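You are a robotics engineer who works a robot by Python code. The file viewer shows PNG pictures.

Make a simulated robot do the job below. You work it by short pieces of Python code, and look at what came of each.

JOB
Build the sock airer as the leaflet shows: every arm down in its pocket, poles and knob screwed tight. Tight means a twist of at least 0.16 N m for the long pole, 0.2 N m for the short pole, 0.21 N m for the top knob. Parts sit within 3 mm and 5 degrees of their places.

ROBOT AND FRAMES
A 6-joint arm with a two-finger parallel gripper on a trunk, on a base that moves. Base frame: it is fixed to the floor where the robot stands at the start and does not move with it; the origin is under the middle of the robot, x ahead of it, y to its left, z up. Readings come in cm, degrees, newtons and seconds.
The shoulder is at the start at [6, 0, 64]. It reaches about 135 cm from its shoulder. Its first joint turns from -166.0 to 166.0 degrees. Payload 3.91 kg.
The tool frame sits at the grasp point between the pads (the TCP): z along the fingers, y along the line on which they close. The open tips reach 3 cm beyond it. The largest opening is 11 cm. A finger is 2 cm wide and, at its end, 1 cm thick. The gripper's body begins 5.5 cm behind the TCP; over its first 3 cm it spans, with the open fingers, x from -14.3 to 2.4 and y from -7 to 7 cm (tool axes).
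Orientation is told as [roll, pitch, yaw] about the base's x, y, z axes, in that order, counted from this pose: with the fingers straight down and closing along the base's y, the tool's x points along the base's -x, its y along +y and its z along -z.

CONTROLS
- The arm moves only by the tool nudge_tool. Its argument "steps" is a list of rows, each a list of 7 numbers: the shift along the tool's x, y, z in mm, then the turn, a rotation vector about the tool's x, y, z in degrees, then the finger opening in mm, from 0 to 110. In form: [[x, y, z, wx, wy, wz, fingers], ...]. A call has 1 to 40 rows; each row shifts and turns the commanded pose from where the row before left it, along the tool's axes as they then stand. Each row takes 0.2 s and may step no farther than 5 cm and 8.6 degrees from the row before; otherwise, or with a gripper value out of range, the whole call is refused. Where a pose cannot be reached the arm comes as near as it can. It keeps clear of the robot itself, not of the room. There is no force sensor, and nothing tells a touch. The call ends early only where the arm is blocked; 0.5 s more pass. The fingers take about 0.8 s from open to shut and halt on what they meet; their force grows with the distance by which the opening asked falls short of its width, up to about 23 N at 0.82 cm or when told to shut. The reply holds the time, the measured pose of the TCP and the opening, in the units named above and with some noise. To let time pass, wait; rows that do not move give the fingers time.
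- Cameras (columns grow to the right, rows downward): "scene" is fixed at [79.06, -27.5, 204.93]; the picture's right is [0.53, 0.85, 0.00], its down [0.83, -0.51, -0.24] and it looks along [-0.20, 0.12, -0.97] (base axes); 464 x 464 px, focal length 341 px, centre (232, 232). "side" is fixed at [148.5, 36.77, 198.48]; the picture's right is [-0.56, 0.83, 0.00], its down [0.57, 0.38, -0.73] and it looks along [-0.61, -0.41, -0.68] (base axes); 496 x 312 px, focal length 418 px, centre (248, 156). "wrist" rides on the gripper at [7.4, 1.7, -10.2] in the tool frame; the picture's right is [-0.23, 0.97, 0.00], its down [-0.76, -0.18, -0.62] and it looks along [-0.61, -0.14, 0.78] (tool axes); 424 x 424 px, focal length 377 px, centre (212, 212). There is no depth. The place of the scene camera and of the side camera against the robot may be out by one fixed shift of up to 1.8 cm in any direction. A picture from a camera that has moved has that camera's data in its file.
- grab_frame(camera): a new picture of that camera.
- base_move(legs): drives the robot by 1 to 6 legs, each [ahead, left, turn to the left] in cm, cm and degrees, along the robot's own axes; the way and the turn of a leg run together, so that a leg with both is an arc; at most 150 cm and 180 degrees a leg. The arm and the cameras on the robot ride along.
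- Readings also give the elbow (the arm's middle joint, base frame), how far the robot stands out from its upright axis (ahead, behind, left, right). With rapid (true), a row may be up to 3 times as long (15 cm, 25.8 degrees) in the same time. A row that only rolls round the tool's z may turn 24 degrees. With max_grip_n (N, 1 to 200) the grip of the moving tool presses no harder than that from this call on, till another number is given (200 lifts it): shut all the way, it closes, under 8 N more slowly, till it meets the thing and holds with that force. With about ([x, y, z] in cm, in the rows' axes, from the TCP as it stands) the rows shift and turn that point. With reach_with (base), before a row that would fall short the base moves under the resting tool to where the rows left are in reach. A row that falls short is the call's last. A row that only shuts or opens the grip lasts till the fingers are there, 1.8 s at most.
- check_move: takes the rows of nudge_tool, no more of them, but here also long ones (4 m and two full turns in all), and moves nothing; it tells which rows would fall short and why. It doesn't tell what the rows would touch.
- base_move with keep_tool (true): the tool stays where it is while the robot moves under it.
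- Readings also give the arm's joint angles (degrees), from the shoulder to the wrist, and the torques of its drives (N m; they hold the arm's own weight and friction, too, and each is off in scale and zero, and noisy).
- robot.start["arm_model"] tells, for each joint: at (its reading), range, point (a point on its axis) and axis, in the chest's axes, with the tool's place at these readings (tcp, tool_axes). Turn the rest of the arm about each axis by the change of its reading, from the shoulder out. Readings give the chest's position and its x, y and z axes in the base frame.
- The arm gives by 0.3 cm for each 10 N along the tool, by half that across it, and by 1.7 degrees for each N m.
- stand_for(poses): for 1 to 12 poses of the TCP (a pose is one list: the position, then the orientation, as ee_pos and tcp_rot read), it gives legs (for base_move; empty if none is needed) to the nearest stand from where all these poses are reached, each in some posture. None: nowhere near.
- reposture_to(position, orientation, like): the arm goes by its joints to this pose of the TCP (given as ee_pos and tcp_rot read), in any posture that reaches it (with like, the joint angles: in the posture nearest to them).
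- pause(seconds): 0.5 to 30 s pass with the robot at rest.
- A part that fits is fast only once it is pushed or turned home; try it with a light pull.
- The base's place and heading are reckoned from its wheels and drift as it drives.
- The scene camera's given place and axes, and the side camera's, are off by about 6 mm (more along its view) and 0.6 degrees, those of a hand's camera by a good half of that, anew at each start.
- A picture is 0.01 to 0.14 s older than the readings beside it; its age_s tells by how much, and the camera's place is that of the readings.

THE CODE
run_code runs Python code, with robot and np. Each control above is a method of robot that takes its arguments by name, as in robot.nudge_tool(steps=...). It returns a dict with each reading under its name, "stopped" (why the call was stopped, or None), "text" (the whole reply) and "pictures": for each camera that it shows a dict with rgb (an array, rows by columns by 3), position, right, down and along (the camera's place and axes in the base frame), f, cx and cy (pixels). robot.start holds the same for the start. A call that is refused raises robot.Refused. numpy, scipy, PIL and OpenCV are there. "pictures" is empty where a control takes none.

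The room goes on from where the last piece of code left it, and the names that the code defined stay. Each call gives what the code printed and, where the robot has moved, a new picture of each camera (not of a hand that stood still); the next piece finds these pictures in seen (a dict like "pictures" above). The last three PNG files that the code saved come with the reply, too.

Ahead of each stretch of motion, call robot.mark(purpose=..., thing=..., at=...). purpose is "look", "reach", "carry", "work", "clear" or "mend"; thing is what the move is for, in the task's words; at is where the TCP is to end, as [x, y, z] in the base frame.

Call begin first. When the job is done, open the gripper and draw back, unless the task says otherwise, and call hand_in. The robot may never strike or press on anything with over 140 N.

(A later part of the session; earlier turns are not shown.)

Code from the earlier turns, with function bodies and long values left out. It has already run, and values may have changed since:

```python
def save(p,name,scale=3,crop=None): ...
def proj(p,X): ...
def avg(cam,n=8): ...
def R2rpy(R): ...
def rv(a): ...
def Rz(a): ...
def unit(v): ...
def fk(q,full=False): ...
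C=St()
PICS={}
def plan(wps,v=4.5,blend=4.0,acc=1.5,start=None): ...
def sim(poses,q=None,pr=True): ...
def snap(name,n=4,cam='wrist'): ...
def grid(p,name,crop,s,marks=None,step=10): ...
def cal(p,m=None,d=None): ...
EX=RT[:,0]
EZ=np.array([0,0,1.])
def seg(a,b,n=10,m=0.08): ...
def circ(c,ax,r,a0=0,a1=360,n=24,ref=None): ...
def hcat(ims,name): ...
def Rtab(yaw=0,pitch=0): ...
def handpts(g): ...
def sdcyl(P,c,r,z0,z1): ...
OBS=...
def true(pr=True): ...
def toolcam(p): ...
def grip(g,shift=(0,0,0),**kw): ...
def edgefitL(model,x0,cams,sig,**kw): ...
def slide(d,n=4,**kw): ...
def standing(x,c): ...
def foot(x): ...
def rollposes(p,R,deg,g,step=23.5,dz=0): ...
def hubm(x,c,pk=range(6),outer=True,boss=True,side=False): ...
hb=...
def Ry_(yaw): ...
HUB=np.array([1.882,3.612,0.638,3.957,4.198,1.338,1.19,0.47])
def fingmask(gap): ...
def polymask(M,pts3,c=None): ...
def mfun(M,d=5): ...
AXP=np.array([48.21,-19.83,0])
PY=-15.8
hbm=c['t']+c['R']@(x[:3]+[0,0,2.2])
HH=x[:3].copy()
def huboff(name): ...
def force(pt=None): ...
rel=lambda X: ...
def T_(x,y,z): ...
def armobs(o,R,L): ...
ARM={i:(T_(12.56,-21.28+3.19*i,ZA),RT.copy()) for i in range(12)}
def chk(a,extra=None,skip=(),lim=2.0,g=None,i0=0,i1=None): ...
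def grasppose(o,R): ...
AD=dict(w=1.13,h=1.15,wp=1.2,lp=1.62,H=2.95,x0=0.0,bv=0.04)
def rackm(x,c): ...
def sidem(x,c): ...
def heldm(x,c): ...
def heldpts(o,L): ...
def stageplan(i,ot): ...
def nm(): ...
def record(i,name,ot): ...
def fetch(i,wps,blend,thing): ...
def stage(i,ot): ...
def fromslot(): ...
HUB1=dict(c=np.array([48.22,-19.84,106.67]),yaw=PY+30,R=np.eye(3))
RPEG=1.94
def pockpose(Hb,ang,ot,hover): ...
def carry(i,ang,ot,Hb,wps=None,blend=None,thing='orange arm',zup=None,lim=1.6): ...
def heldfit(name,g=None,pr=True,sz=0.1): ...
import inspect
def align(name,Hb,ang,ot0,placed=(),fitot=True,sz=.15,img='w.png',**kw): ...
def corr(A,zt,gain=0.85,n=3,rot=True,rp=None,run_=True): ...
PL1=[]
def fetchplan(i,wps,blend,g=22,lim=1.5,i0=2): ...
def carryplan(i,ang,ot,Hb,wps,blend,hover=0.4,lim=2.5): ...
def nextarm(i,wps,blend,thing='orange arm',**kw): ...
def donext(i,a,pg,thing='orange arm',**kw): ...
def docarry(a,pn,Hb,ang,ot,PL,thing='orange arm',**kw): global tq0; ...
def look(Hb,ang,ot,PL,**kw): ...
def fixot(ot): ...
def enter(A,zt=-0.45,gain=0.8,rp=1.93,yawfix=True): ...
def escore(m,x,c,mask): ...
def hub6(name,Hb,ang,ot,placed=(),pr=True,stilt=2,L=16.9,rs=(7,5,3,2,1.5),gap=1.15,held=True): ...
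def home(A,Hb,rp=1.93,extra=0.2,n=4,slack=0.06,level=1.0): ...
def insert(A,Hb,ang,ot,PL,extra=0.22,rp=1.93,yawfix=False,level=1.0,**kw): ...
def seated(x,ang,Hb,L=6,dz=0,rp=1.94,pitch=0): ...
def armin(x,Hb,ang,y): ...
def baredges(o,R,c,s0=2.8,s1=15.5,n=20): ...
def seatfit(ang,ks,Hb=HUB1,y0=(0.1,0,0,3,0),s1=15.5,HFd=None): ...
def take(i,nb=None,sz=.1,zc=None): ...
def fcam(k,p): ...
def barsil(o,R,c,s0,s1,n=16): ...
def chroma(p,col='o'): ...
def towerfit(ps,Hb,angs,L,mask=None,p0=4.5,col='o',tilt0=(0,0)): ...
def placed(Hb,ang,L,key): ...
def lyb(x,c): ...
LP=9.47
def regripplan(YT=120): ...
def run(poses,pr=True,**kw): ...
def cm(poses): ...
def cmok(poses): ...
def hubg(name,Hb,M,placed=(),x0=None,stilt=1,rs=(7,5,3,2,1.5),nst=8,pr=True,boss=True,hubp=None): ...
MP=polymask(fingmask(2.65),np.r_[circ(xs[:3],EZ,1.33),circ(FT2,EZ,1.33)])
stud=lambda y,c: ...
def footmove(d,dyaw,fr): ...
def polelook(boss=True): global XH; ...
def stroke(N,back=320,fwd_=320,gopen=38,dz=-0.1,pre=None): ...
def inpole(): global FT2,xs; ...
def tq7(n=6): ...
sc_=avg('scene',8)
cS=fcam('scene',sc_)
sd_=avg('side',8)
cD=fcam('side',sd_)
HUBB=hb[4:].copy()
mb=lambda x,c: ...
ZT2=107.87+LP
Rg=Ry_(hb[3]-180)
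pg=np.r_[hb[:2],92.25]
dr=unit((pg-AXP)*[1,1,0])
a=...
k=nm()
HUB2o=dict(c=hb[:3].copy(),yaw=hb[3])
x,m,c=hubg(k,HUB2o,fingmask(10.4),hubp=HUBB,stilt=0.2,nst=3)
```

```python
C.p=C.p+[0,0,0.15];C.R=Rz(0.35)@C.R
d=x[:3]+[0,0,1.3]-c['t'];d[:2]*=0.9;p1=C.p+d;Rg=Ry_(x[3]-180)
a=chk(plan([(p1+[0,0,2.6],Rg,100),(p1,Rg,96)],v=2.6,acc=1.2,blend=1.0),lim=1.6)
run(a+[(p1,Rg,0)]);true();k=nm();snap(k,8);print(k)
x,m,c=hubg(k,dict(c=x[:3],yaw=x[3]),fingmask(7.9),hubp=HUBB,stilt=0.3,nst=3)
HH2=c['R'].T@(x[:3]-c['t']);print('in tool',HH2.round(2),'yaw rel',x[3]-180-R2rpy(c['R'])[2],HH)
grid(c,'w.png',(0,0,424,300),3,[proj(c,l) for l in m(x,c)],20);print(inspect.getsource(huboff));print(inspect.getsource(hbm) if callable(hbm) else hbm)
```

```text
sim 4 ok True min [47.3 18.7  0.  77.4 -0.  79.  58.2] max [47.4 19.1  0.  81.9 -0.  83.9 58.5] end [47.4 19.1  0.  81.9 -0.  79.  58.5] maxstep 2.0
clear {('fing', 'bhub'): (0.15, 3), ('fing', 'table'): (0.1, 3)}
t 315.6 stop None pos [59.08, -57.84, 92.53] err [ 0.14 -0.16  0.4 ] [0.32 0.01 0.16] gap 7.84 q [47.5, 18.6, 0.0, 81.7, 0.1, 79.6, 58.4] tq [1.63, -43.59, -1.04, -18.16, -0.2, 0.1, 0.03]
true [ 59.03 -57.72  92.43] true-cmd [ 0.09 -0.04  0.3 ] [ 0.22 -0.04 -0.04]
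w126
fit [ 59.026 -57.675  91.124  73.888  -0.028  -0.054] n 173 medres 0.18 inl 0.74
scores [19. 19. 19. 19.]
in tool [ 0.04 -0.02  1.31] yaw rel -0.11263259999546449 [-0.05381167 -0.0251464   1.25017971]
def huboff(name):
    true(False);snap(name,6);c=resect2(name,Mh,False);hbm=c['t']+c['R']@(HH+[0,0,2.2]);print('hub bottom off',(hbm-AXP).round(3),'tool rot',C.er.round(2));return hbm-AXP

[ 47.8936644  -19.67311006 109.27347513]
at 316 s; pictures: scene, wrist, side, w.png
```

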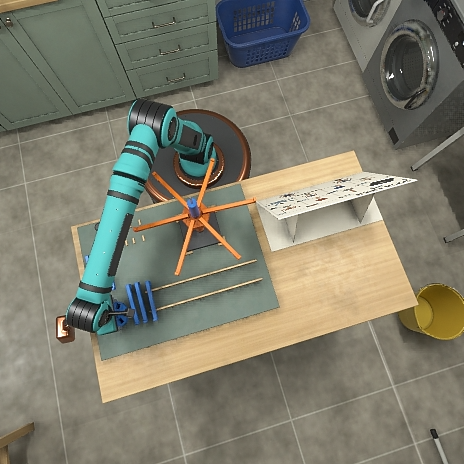

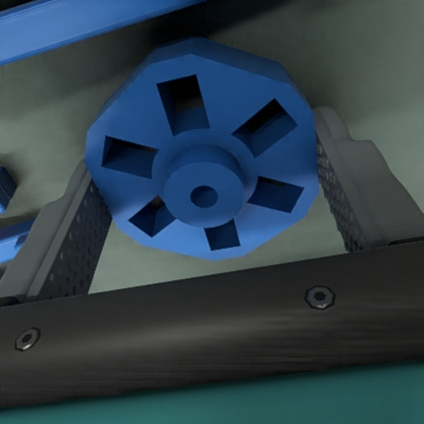

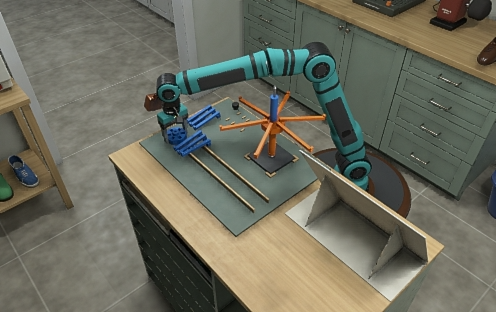

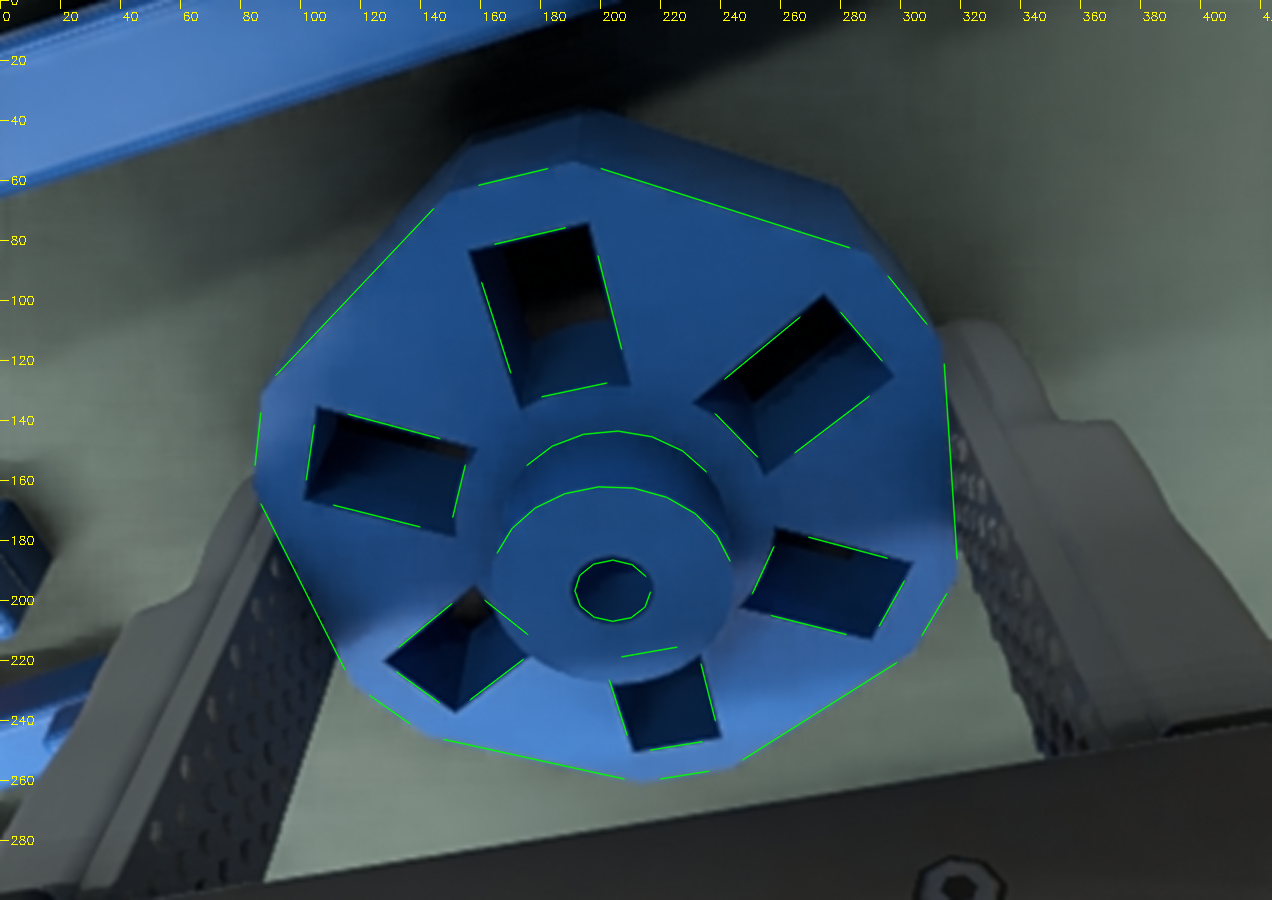

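```python
x,m,c=hubg(k,dict(c=x[:3],yaw=x[3]),fingmask(7.9),stilt=0.3,nst=2);HH2=c['R'].T@(x[:3]-c['t']);print(HH2)
OBS.pop('bhub');hp2=np.concatenate([circ(HH2+[0,0,z_],EZ,r_,0,345,24) for z_ in(0,2.2) for r_ in(4.25,2.8,1.4,0.5)])
Rn=Ry_(-76.4);pn=np.r_[48.38,-19.80,125.1]-np.r_[(Rn@HH2)[:2],0]
a=chk(plan([(C.p+[0,0,7],C.R,0),(np.r_[(pn+dr*17)[:2],124.5],Ry_(-86),0),(pn+dr*2+[0,0,1.2],Ry_(-77.5),0),(pn,Rn,0)],v=4.7,acc=1.4,blend=[4,9,2]),hp2,g=79,lim=2.5,i0=1)
print([rel(p).tolist() for p,R,g in a]);assert cmok(a)
robot.mark(purpose='carry',thing='blue hub',at=np.r_[pn[:2],120.7].round(1).tolist())
run(a);true();k=nm();snap(k,10);print(k);tq0=np.array(C.r['joint torques']);save(PICS[k],'w.png',3,(0,0,424,300))
```

```text
fit [ 59.014 -57.693  91.089  74.228  -0.06   -0.088] n 182 medres 0.08 inl 0.93
scores [19. 19. 19.]
[ 0.01522874 -0.02625109  1.34292068]
sim 15 ok True min [25.1 -7.7  0.  69.  -0.  80.4 48.8] max [ 47.4  19.    0.   80.6  -0.  110.1  58.5] end [ 25.1  -7.7   0.   78.6  -0.  109.1  51.3] maxstep 3.5
clear {('held', 'a5'): (2.26, 0), ('held', 'bpole'): (0.12, 13)}
[[20.22, -33.74, 93.51], [20.21, -33.73, 96.26], [19.68, -32.81, 100.0], [18.26, -30.37, 103.56], [16.72, -27.73, 107.04], [15.18, -25.09, 110.52], [13.64, -22.45, 114.0], [12.1, -19.81, 117.47], [10.51, -17.09, 120.78], [8.69, -14.01, 123.26], [6.6, -10.53, 124.85], [4.28, -6.69, 125.59], [2.15, -3.17, 126.08], [0.8, -0.94, 125.8], [0.19, 0.07, 125.1]]
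t 319.9 stop None pos [48.4, -19.76, 125.55] err [-0.01  0.05  0.45] [ 0.34 -0.12  0.1 ] gap 7.84 q [25.1, -7.8, 0.0, 78.1, 0.3, 109.6, 51.4] tq [0.43, -16.87, -0.77, -17.44, -0.01, -0.08, -0.07]
true [ 48.55 -19.79 125.37] true-cmd [0.14 0.02 0.27] [ 0.34 -0.11  0.04]
w127
at 320 s; pictures: scene, wrist, side, w.png
```

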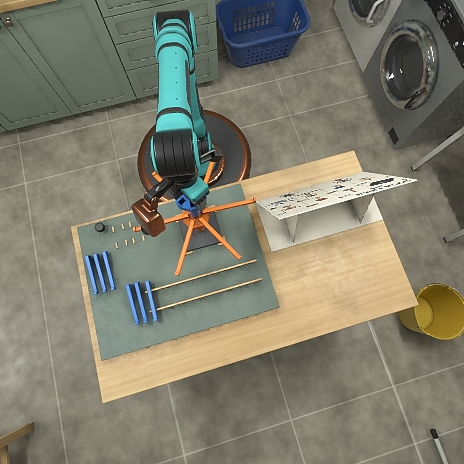

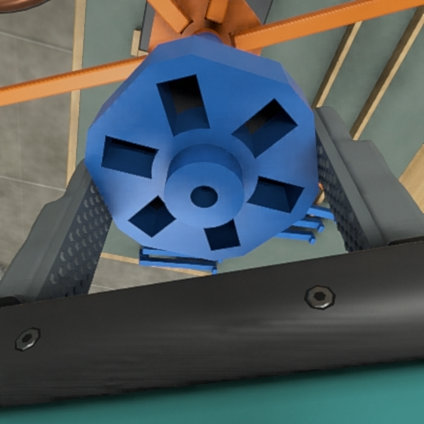

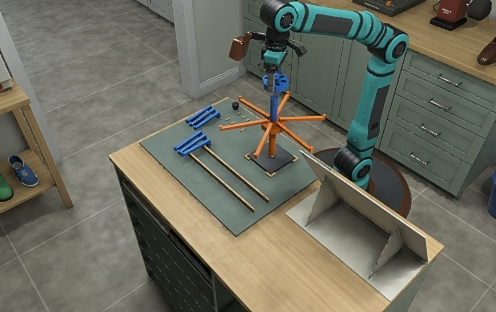

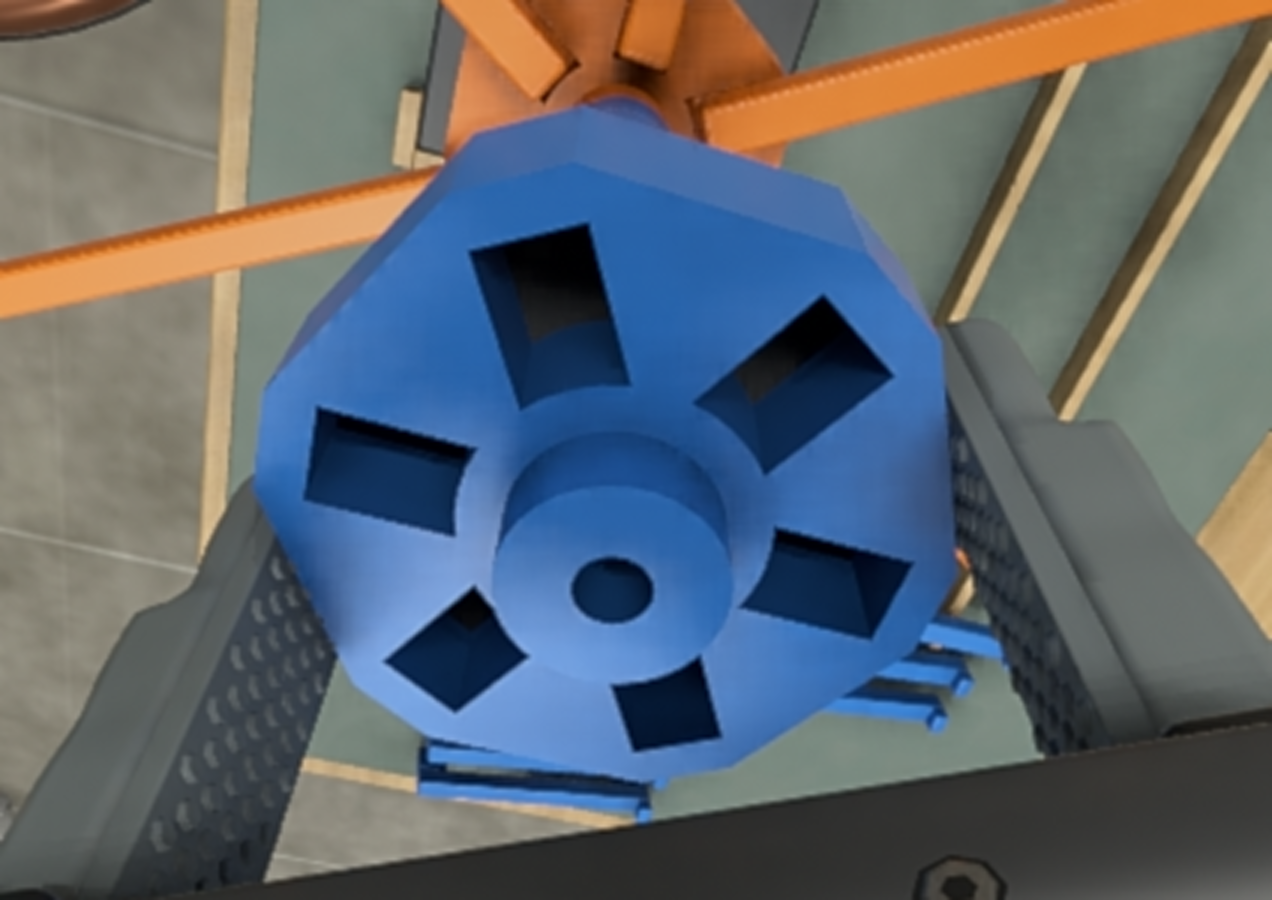

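```python
KH=k;ANG1=[-90,90,-150,150,30,-30]
refs=['w117','w119','w121','w123'];RC=[]
for kk in refs:
    x_,m_,c_=hubg(kk,HUB1,MP,PL1,nst=2,stilt=0.1,pr=False);tc=toolcam(PICS[kk])
    y=edgefitL(standing,[0,0,0.33,0,0,LP],[tc],[.4,.4,.3,.5,.5,.01],rs=(6,4,3,2,1.5),thr=0.5,mask=mfun(fingmask(2.65)),pr=False)
    top=c_['t']+c_['R']@y[:3];ft=c_['t']+c_['R']@foot(y);print(kk,x_.round(2),'top-hub',(top-x_[:3]).round(3),'foot-hub',(ft-x_[:3]).round(3))
    c_=dict(c_);c_['hx']=x_;RC.append(c_)
def tier(x,Y,c,s1=14):
    out=[]
    for j,an in enumerate(ANG1):
        o,R=armin(x,HUB1,an,[0.15,Y[j,0],Y[j,1],Y[j,2],Y[j,3]]);out+=barsil(o,R,c,3.0,s1,14)
    return out
Y0_=np.tile([0,0.12,4.6,0],(6,1)).astype(float)
inim=lambda uv:(uv>3).all(1)&(uv<420).all(1)
mk_=mfun(MP,4)
Yf=edgefitL(lambda y,c:tier(c['hx'],y.reshape(6,4),c),Y0_.ravel(),RC,np.tile([.04,.08,1,.7],6),rs=(5,3,2,1.5),thr=0.5,mask=lambda uv,ci:mk_(uv,0)&inim(uv),pr=False).reshape(6,4);print(Yf.round(2))
MH2=polymask(fingmask(7.9),hp2)
def tierlook(kk,x0=None,im='w.png'):
    c=cal(PICS[kk]);yaw=np.mean([r['hx'][3] for r in RC[2:]])
    def m(x,c):
        X=np.r_[x[:4],0,0];return tier(X,Yf,c)+hubm(np.r_[x[:4],HUB],c,pk=[],boss=False)+[circ(x[:3],EZ,HUB[5],-60,60,10,c['position']-x[:3])]
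    M2=MH2.copy();mm=mfun(M2,3)
    x=edgefitL(m,np.r_[HUB1['c']-[0,0,0.1],yaw] if x0 is None else x0,[c],[.3,.3,.3,.5],rs=(5,3,2,1.5,1.2),thr=0.5,mask=lambda uv,ci:mm(uv,0)&inim(uv))
    grid(c,im,(0,0,424,130),3,[proj(c,l) for l in m(x,c)],20);return x,c
x,c=tierlook(KH);print('hub bottom',(c['t']+c['R']@(HH2+[0,0,2.2])-x[:3]).round(3))
```

```text
w117 [ 48.12 -19.92 106.6   14.33   0.02   0.01] top-hub [ 0.11   0.015 10.721] foot-hub [0.057 0.018 1.252]
w119 [ 48.23 -19.96 106.6   14.12   0.01   0.01] top-hub [ 0.022 -0.019 10.635] foot-hub [ 0.071 -0.005  1.167]
w121 [ 48.04 -19.83 106.57  13.53   0.01  -0.03] top-hub [ 0.062 -0.001 10.709] foot-hub [0.066 0.005 1.24 ]
w123 [ 48.02 -19.67 106.65  13.59   0.04   0.03] top-hub [ 0.153  0.003 10.717] foot-hub [0.062 0.012 1.249]
[[-0.43 -0.83  4.18  0.09]
 [ 0.05  0.12 17.66  4.35]
 [ 0.32 -0.7   4.74 -0.07]
 [ 0.02  0.1   9.83  2.02]
 [-0.27 -0.62  4.74 -0.14]
 [-0.31 -0.74  4.81  0.11]]
fit [ 48.335 -19.859 106.441  13.672] n 53 medres 0.1 inl 0.96
hub bottom [ 0.196  0.102 15.381]
at 320 s; pictures: w.png
```

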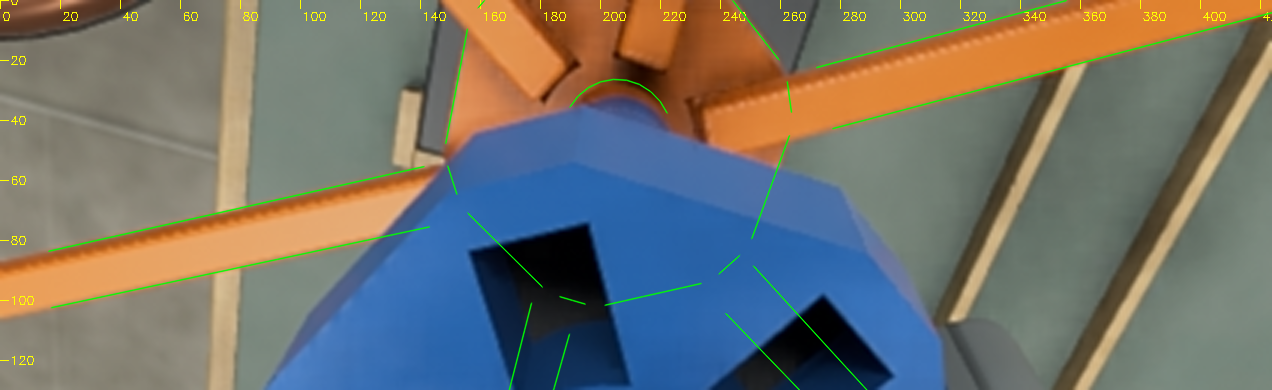

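```python
def chr_(c,col='o'):
    d=dict(c);d['rgb']=chroma(c,col)['rgb'];return d
RCc=[chr_(c_) for c_ in RC]
def Yof(y): return np.c_[np.zeros(6),np.full(6,0.12),y.reshape(6,2)]
yy=edgefitL(lambda y,c:tier(c['hx'],Yof(y),c),np.tile([4.6,0],6),RCc,np.tile([1,.7],6),rs=(5,3,2,1.5),thr=30,mask=lambda uv,ci:mk_(uv,0)&inim(uv));Yf=Yof(yy);print(Yf[:,2:].round(2).tolist())
def tierlook(kk,im='w.png'):
    x1,m1,c=hubg(kk,dict(c=HUB1['c']+[0.1,0,-0.15],yaw=HUB1['yaw']),MH2,PL1,nst=5,stilt=0.05,pr=False,rs=(5,3,2,1.5))
    mm=mfun(MH2,3);m=lambda x,c:tier(np.r_[x[:4],0,0],Yf,c)
    x2=edgefitL(m,np.r_[x1[:3],13.55],[chr_(c)],[.3,.3,.05,.3],rs=(4,3,2,1.5,1.2),thr=30,mask=lambda uv,ci:mm(uv,0)&inim(uv),pr=False)
    hbm=c['t']+c['R']@(HH2+[0,0,2.2]);o1=hbm-x1[:3]-[0.07,0,10.7];o2=hbm-x2[:3]-[0.07,0,10.7]
    print(kk,'hub',x1[:4].round(2),'arms',x2.round(2),'hole-stud',o1.round(3),o2.round(3),'F',force([0,0,3.5]))
    grid(c,im,(60,0,364,130),4,[proj(c,l) for l in m1(x1,c)]+[(proj(c,l),(255,0,255)) for l in m(x2,c)],20);return o1,o2
o1,o2=tierlook(KH)
```

```text
fit [12.844 -4.075 14.226  3.742  6.114  0.692  3.947  0.297  6.951 -1.041
 10.347 -2.053] n 153 medres 0.24 inl 0.79
[[12.84, -4.07], [14.23, 3.74], [6.11, 0.69], [3.95, 0.3], [6.95, -1.04], [10.35, -2.05]]
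w127 hub [ 48.37 -19.86 106.9   13.2 ] arms [ 48.36 -20.06 105.97  13.68] hole-stud [0.095 0.106 4.225] [0.103 0.3   5.156] F [0. 0. 0.]
at 320 s; pictures: w.png
```

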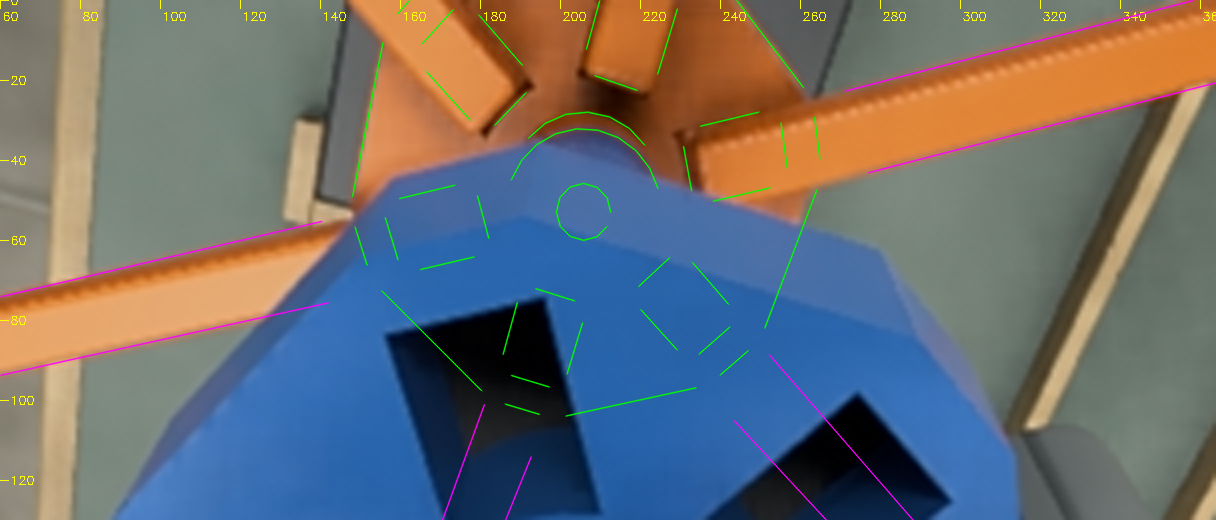

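```python
def lowm(x,c):
    o=x[:3];out=[];v=c['position']-o
    for kq in range(6):
        R=Rz(x[3]+60*kq+30);n_=R@[1,0,0]
        if n_@v-HUB[3]<0: out.append(seg(o+R@[HUB[3],-1.35,0],o+R@[HUB[3],1.35,0],10,0))
        else: out.append(seg(o+R@[HUB[3],-1.35,0],o+R@[HUB[3],1.35,0],10,0))
    out.append(circ(o,EZ,HUB[5],-50,50,14,v))
    out.append(circ(o+[0.064,0.008,1.22],EZ,1.33,-28,28,10,v))
    return out
def tierlook(kk,zh=106.55,im='w.png'):
    c=cal(PICS[kk]);mm=mfun(MH2,2)
    x=edgefitL(lowm,np.r_[c['t'][:2]-[0.2,0.07],zh,13.55],[c],[.3,.3,.0001,.0001],rs=(4,3,2,1.5,1.2),thr=0.5,mask=lambda uv,ci:mm(uv,0)&inim(uv))
    o1=c['t']+c['R']@(HH2+[0,0,2.2])-x[:3]-[0.07,0,10.7];print(kk,'hole-stud',o1.round(3),'F',force([0,0,3.5]))
    grid(c,im,(135,0,280,75),9,[proj(c,l) for l in lowm(x,c)],10);return o1
o1=tierlook(KH)
```

```text
fit [ 48.323 -19.948 106.55   13.55 ] n 26 medres 0.16 inl 0.81
w127 hole-stud [0.138 0.191 4.573] F [0. 0. 0.]
at 320 s; pictures: w.png
```

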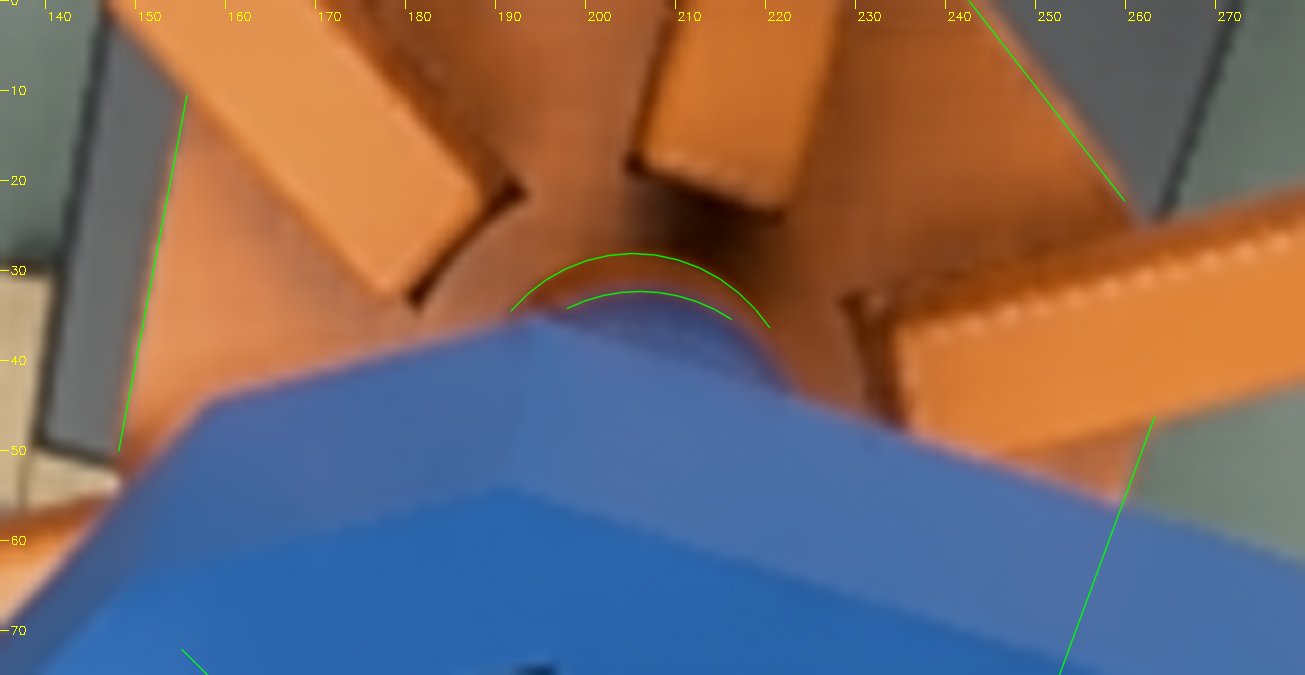

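```python
d=np.array([-0.11,-0.13,0]);p0=C.p.copy()
run([(p0+d+[0,0,z_],C.R,0) for z_ in(-0.1,-0.3,-0.6,-0.9)]);true();k=nm();snap(k,8);o1=tierlook(k)
```

```text
t 321.1 stop None pos [48.34, -19.81, 124.43] err [0.04 0.13 0.23] [ 0.34 -0.12  0.1 ] gap 7.84 q [25.3, -8.3, 0.0, 79.8, 0.3, 108.5, 51.1] tq [0.22, -16.79, -1.42, -16.6, -0.09, -0.14, 0.02]
true [ 48.31 -19.96 124.42] true-cmd [ 0.01 -0.03  0.22] [ 0.41 -0.03 -0.15]
fit [ 48.244 -19.934 106.55   13.55 ] n 25 medres 0.16 inl 0.72
w128 hole-stud [-0.029  0.004  3.623] F [-0.    0.33  1.29]
at 321 s; pictures: scene, wrist, side, w.png
```

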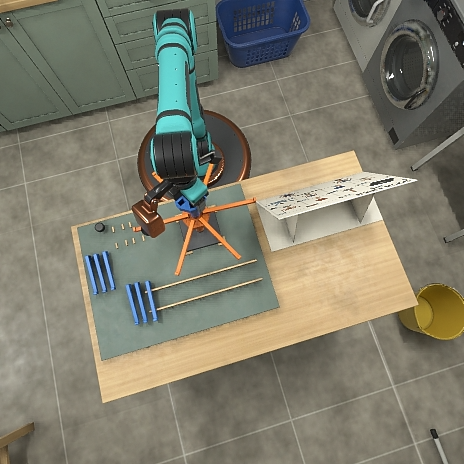

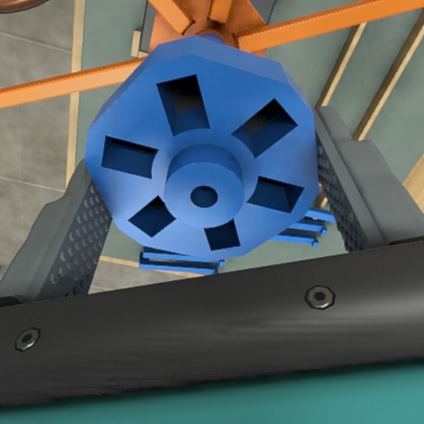

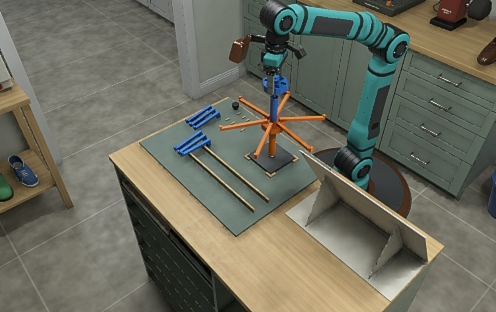

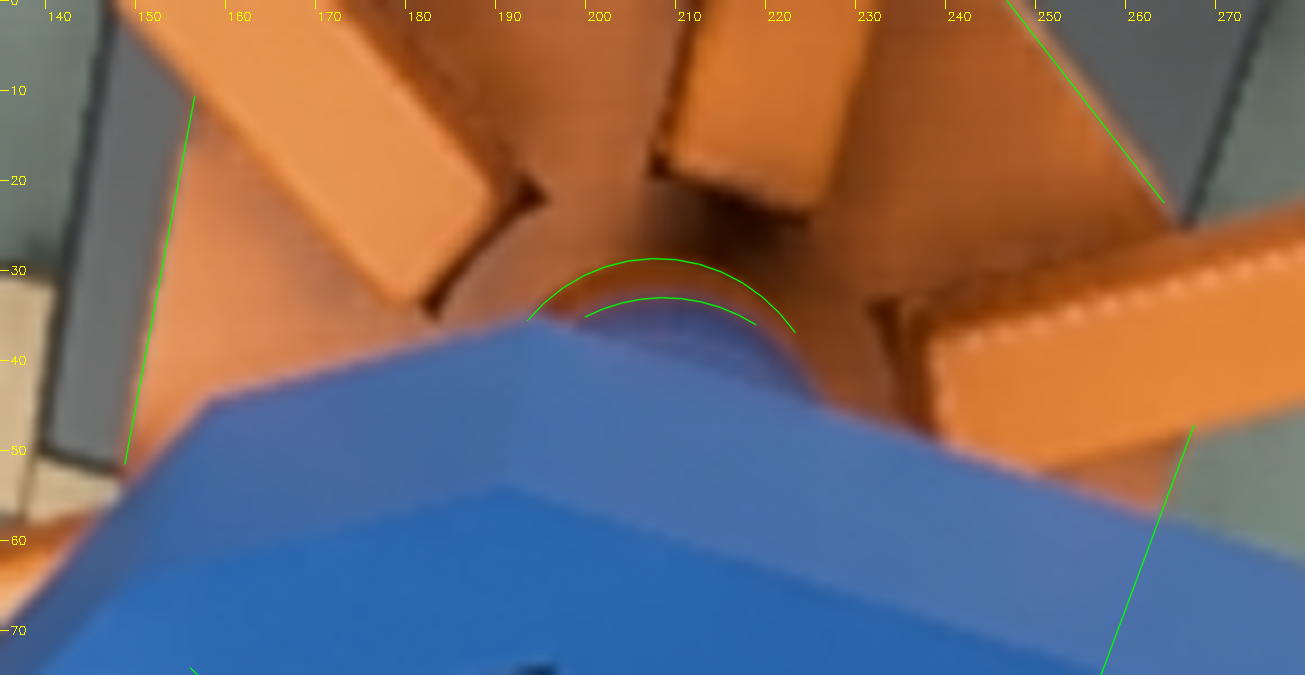

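```python
slide([0,0,-0.6],2);F=force([0,0,3.5]);print(F);true()
if F[2]<4:
    rem=3.62-0.6+0.12
    run([(C.p+[0,0,-rem*f],C.R,0) for f in(.2,.5,.8,1)]);true();print(force([0,0,3.5]))
k=nm();snap(k,8);o1=tierlook(k);save(PICS[k],'d.png',3,(60,0,360,280))
```

```text
t 321.8 stop None pos [48.23, -19.81, 123.79] err [-0.07  0.13  0.19] [ 0.34 -0.12  0.1 ] gap 7.84 q [25.3, -8.6, 0.0, 80.7, 0.3, 107.8, 51.2] tq [0.64, -16.72, -0.58, -17.48, -0.16, -0.1, 0.12]
[ 0.19  0.63 -0.01]
true [ 48.24 -19.9  123.76] true-cmd [-0.06  0.04  0.16] [ 0.39 -0.12 -0.07]
t 322.9 stop None pos [48.09, -19.86, 120.78] err [-0.21  0.08  0.32] [ 0.36 -0.22  0.1 ] gap 7.84 q [25.5, -9.8, 0.0, 85.2, 0.3, 104.5, 51.0] tq [0.86, -16.28, -0.78, -16.51, -0.56, 0.8, 0.09]
true [ 48.1  -19.87 120.77] true-cmd [-0.2   0.06  0.31] [ 0.24 -0.21 -0.02]
[3.91 0.6  2.15]
fit [ 48.181 -19.793 106.55   13.55 ] n 14 medres 0.04 inl 0.93
w129 hole-stud [-0.164 -0.059 -0.024] F [3.91 0.6  2.15]
at 323 s; pictures: scene, wrist, side, w.png, d.png
```

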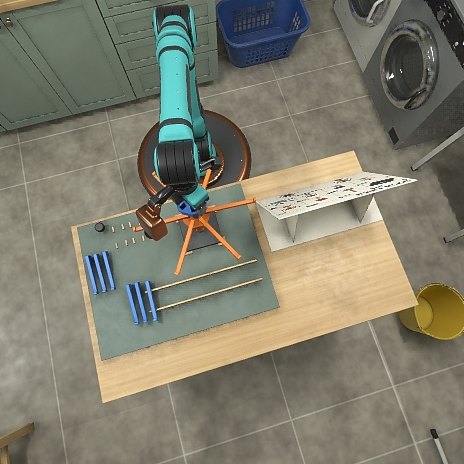

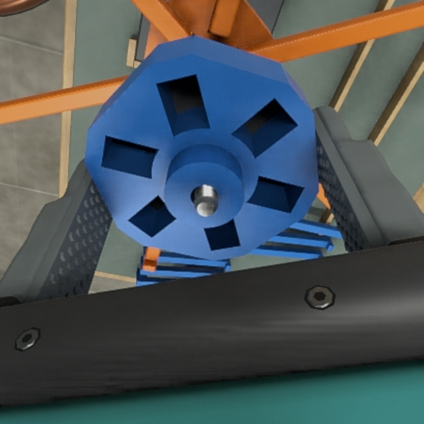

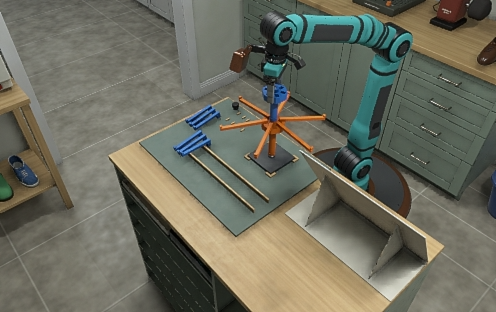

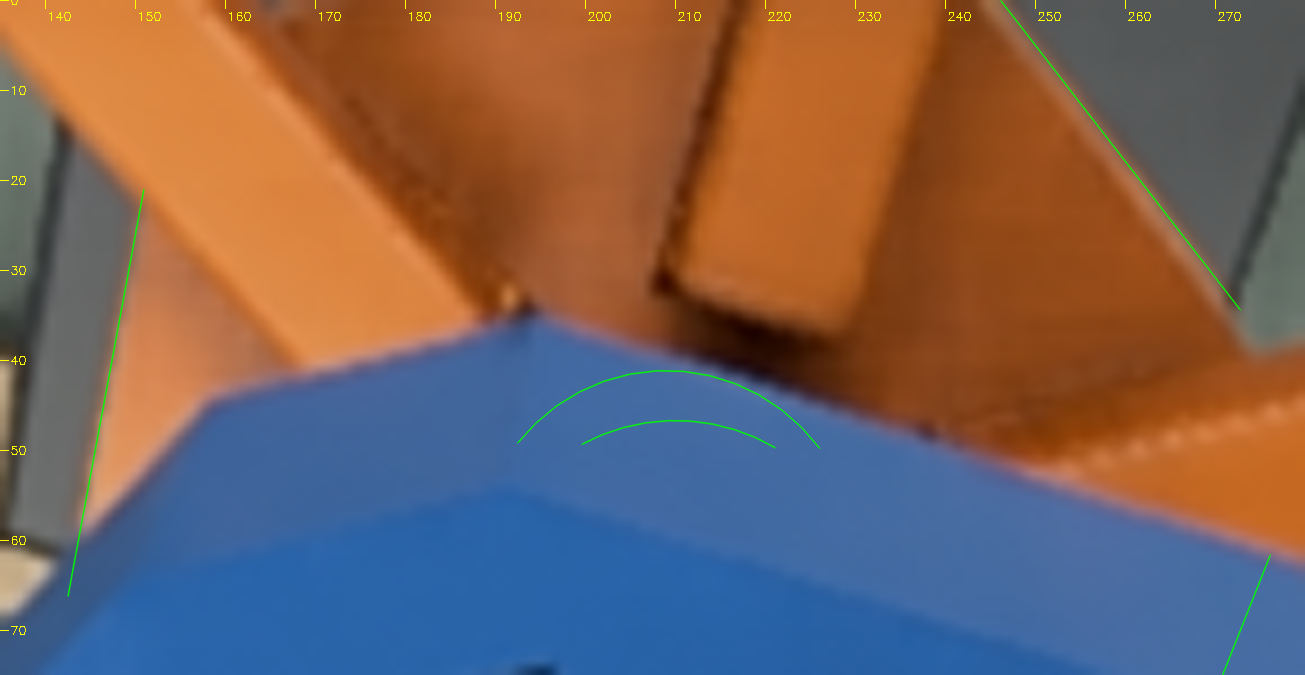

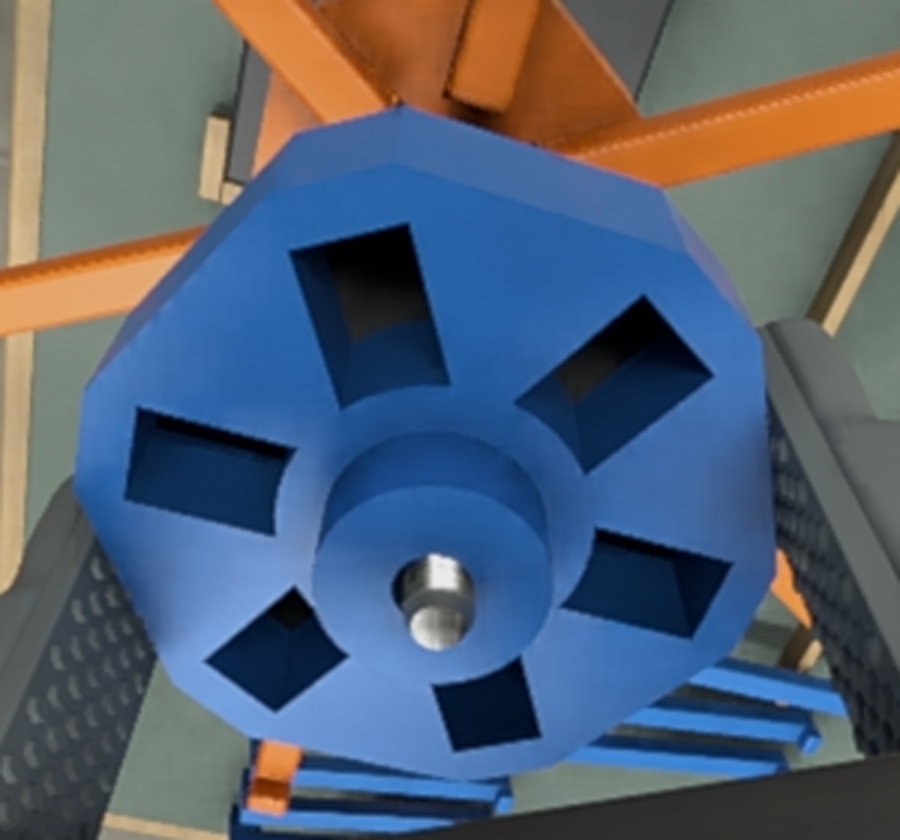

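```python
slide([0.09,0.01,-0.12],1);true();print(force([0,0,3.5]));k=nm();snap(k,8)
x,m,c=hubg(k,dict(c=C.t-[0,0,1.34],yaw=43.5),fingmask(7.9),stilt=0.3,nst=2)
stud=lambda y,c:[circ([y[0],y[1],x[2]+y[3]],EZ,0.29,0,340,20)]
ys=edgefitL(stud,np.r_[x[:2],0,1.9],[c],[.04,.04,.05,.3],rs=(4,2.5,1.5,1.2),thr=0.5);print('stud',ys-np.r_[x[:2],0,0])
grid(c,'w.png',(150,140,260,240),8,[proj(c,l) for l in m(x,c)+stud(ys,c)],10)
HUB2=dict(c=np.array([48.36,-19.83,119.5]),yaw=43.55);PY2=43.55-60   # base yaw of the blue pocket called 0
OBS['bhub']=lambda P:np.minimum(sdcyl(P,HUB2['c'],4.2,117.3,119.5),sdcyl(P,HUB2['c'],1.34,117.3,120.7))
def bobs(an): return armobs(HUB2['c']+Rz(PY2+an)@[RPEG+.15,0,AD['h']+.12],Rz(PY2+an)@rv([0,4.5,0]),13.4)
for i in (0,2,5,7,8,10,'knob'):
    if i=='knob': pg,Rg=np.array([30.12,-49.04,92.6]),Ry_(40)
    else: pg,Rg=grasppose(*ARM[i])
    q=C.q.copy();best={}
    for z_ in (30,25,20,16,12,8,4,0):
        p=pg+[0,0,z_];ok,Q=sim([(p,Rg,22)],q,pr=False);q=Q[-1];pts_=fk(q,True)[2];fo=seg(pts_[3],pts_[5],40,0)
        Hh=np.concatenate([v@Rg.T+p for v in handpts(22).values()])
        for an in (0,60,120,180,-120,-60):
            d=min(bobs(an)(fo).min()-4.3,bobs(an)(Hh).min());best[an]=min(best.get(an,99),round(float(d),1))
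    print(i,rel(pg),best)
```

```text
t 323.3 stop None pos [48.11, -19.84, 120.78] err [-0.28  0.09  0.44] [ 0.24 -0.15  0.1 ] gap 7.84 q [25.4, -9.7, 0.0, 85.1, 0.2, 104.5, 51.1] tq [0.36, -13.7, -0.46, -14.44, -0.05, 0.39, 0.1]
true [ 48.13 -19.86 120.76] true-cmd [-0.26  0.07  0.42] [ 0.16 -0.13 -0.04]
[ 1.46 -0.54  6.17]
fit [ 48.102 -19.845 119.417  43.781  -0.067  -0.296] n 177 medres 0.1 inl 0.92
scores [18.8 18.8 18.8]
fit [ 48.166 -19.816   0.      2.03 ] n 19 medres 0.15 inl 0.89
stud [0.0640797  0.02912377 0.         2.0300944 ]
0 [ 14.41 -21.28  94.3 ] {0: 8.8, 60: 10.4, 120: 9.2, 180: 1.6, -120: -4.0, -60: -0.8}
2 [ 14.48 -24.87  93.88] {0: 10.0, 60: 11.5, 120: 10.2, 180: 2.4, -120: -4.5, -60: 0.6}
5 [ 14.37 -27.85  93.56] {0: 11.8, 60: 13.3, 120: 11.9, 180: 3.6, -120: -4.0, -60: 2.9}
7 [  1.36 -33.05  93.61] {0: 19.3, 60: 20.4, 120: 18.8, 180: 8.6, -120: 3.2, -60: 12.3}
8 [  1.22 -36.07  93.62] {0: 20.8, 60: 21.8, 120: 20.1, 180: 9.7, -120: 4.7, -60: 14.2}
10 [  1.08 -38.83  93.6 ] {0: 22.1, 60: 23.0, 120: 21.4, 180: 10.6, -120: 6.1, -60: 16.0}
knob [ -9.86 -32.91  92.6 ] {0: 19.4, 60: 21.1, 120: 20.4, 180: 13.2, -120: 5.4, -60: 11.0}
at 323 s; pictures: scene, wrist, side, w.png
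```

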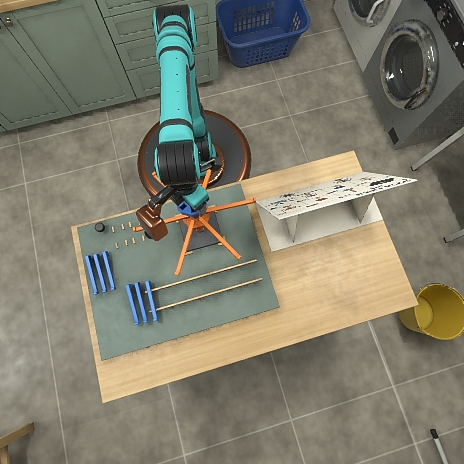

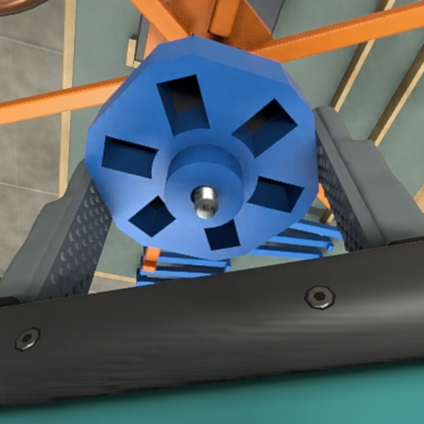

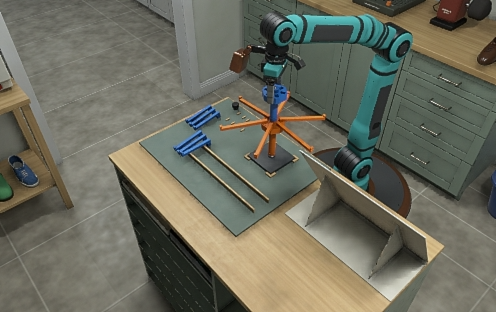

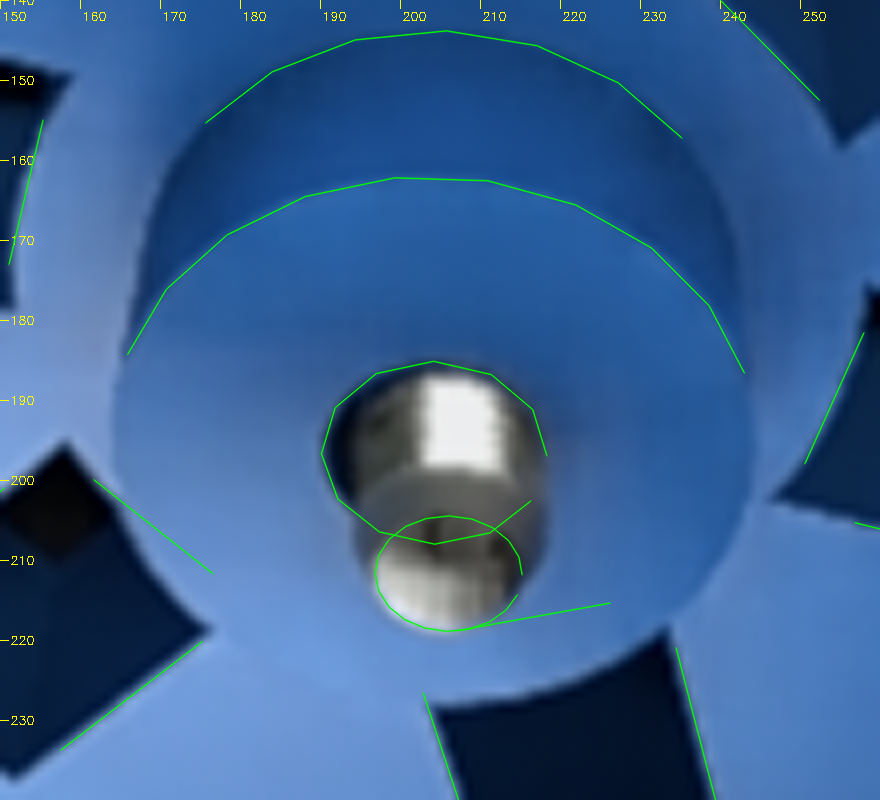

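```python
HUB2['yaw']=43.55;HUB2['c']=np.array([48.30,-19.83,119.42]);PL2=[]
pg,Rg=grasppose(*ARM[0])
a=chk(plan([(C.p+[0,0,3.2]+C.R@[-1,0,0],C.R,100),(T_(8.5,-15,121.5),Rtab(-32),50),(pg+EX*0.35+[0,0,12],Rtab(-3),22),(pg+EX*0.35+[0,0,1.8],Rg,22)],v=4.6,acc=1.4,blend=[2,7,4],start=(C.p,C.R,100)),lim=2.5)
print([rel(p).tolist() for p,R,g in a]);assert cmok(a)
robot.mark(purpose='clear',thing='blue hub',at=(C.p+[0,0,3]).round(1).tolist())
grip(100)
robot.mark(purpose='reach',thing='blue arm',at=pg.round(1).tolist())
run(a);ot=take(0,nb=[],sz=.05,zc=94.15);hcat([C.im,C.im2],'w.png');print(ot)
```

```text
sim 13 ok True min [ 25.6  -8.7   0.   74.3  -0.   79.5 -25.9] max [ 41.    8.    0.   92.5  -0.  107.   50.8] end [ 41.    8.    0.   92.5  -0.   79.5 -25.9] maxstep 11.3
clear {('fing', 'bhub'): (0.74, 0), ('fing', 'a0'): (0.96, 12), ('fing', 'rail'): (1.95, 12), ('fing', 'a2'): (1.38, 12)}
[[0.39, -0.4, 121.64], [1.07, -1.63, 123.3], [2.97, -5.04, 122.94], [5.1, -8.87, 122.39], [7.14, -12.37, 121.34], [9.02, -15.15, 119.24], [10.72, -17.22, 116.09], [12.31, -18.82, 112.24], [13.84, -20.36, 108.37], [14.68, -21.19, 104.22], [14.76, -21.28, 100.18], [14.76, -21.28, 97.46], [14.76, -21.28, 96.1]]
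t 323.9 stop None pos [48.28, -19.86, 120.49] err [-0.11  0.07  0.15] [ 0.22 -0.05  0.1 ] gap 10.03 q [25.3, -9.8, 0.0, 85.5, 0.1, 104.2, 51.2] tq [0.21, -14.52, -1.21, -17.49, -0.02, -0.04, 0.08]
t 327.0 stop None pos [56.81, -44.42, 96.47] err [-0.11 -0.2   0.37] [ 0.22  0.04 -0.  ] gap 2.18 q [41.3, 7.6, 0.0, 92.4, 0.2, 80.0, -26.2] tq [0.26, -34.38, -1.12, -18.86, 0.14, -0.13, -0.01]
fit [ 0.195 -0.061 -0.034 -0.053] n 32 medres 0.16 inl 0.91
in tool [1.91 0.18 4.14]
t 328.4 stop None pos [56.86, -44.15, 94.32] err [-0.05 -0.09  0.17] [ 0.25  0.14 -0.  ] gap 1.1 q [41.0, 7.7, 0.0, 94.4, 0.2, 78.0, -26.0] tq [-0.33, -33.75, -0.78, -19.32, 0.05, 0.1, 0.09]
fit [ 1.736 -0.026  2.275  0.     0.   ] n 31 medres 0.16 inl 0.81
[ 1.73556478 -0.02597235  2.27545071]
at 328 s; pictures: scene, wrist, side, w.png
```

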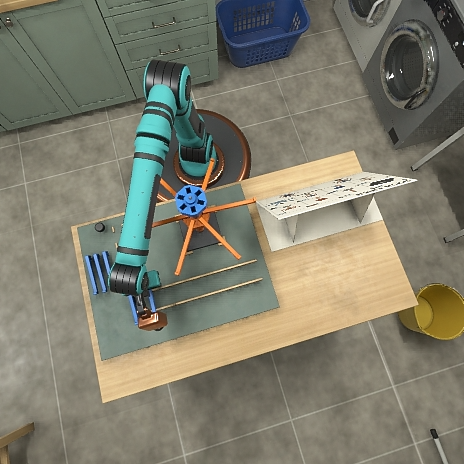

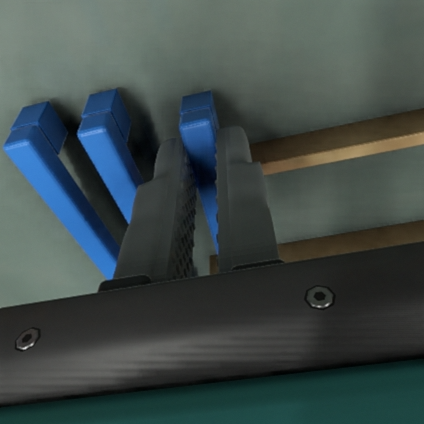

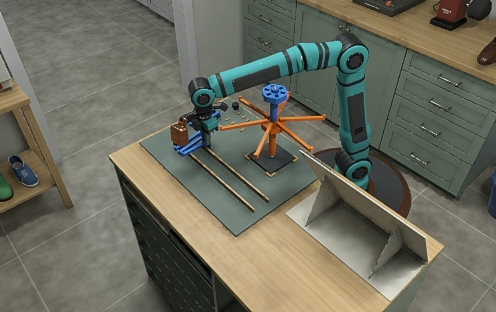

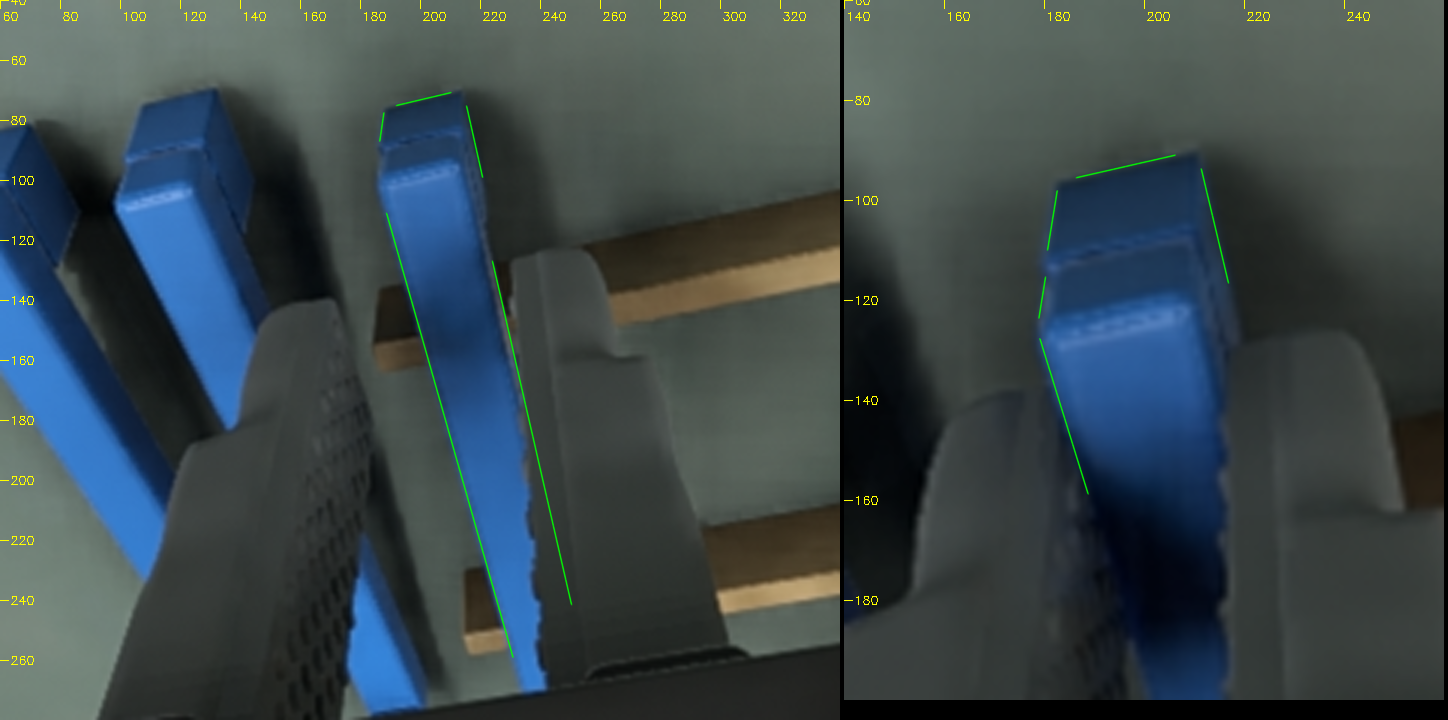

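```python
PY1=PY;PY=PY2
OBS['bpole']=lambda P:np.minimum(sdcyl(P,HUB2['c'],1.36,107.8,ZT2),sdcyl(P,HUB2['c'],0.42,107.8,121.5))
ot=np.array([1.75,-0.025,2.22])
a,pn=carryplan(0,120,ot,HUB2,lambda pn,Rn:[(C.p+[0,0,7]+EX*0.3,C.R,0),(T_(13,-18,117),Rtab(14),0),(T_(7.5,-4,127.3),Rtab(55),0),(T_(1.5,3.5,127.6),Rtab(95),0),(pn+[0,0,2.2],Rn@rv([0,0,4]),0)],[3,7,7,4,2],hover=0.35,lim=3)
print(len(a),[rel(p).tolist() for p,R,g in a],cmok(a))
```

```text
sim 21 ok True min [  21.    -9.9    0.    68.3   -0.    78.8 -125. ] max [ 40.9   8.1   0.   93.2  -0.  111.8 -25.7] end [  21.5   -9.9    0.    80.9   -0.   109.  -125. ] maxstep 8.0
clear {('held', 'rail'): (1.84, 0), ('held', 'a2'): (2.65, 0), ('held', 'bhub'): (0.27, 19), ('held', 'bpole'): (1.33, 16), ('fing', 'bpole'): (2.35, 19), ('fing', 'bhub'): (1.84, 19)}
21 [[14.76, -21.13, 95.41], [14.87, -21.13, 97.92], [14.86, -20.93, 101.67], [14.39, -20.17, 106.01], [13.84, -19.31, 110.35], [13.2, -18.14, 114.28], [12.4, -16.37, 117.48], [11.44, -14.02, 119.92], [10.37, -11.31, 121.93], [9.3, -8.59, 123.92], [8.22, -6.03, 125.68], [7.1, -3.85, 126.83], [5.94, -2.06, 127.36], [4.75, -0.56, 127.44], [3.55, 0.93, 127.5], [2.36, 2.41, 127.55], [1.13, 3.3, 127.51], [-0.16, 3.37, 127.34], [-1.26, 3.28, 127.16], [-1.7, 3.25, 126.12], [-1.7, 3.25, 124.89]] True
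at 328 s; pictures: scene, wrist, side
```

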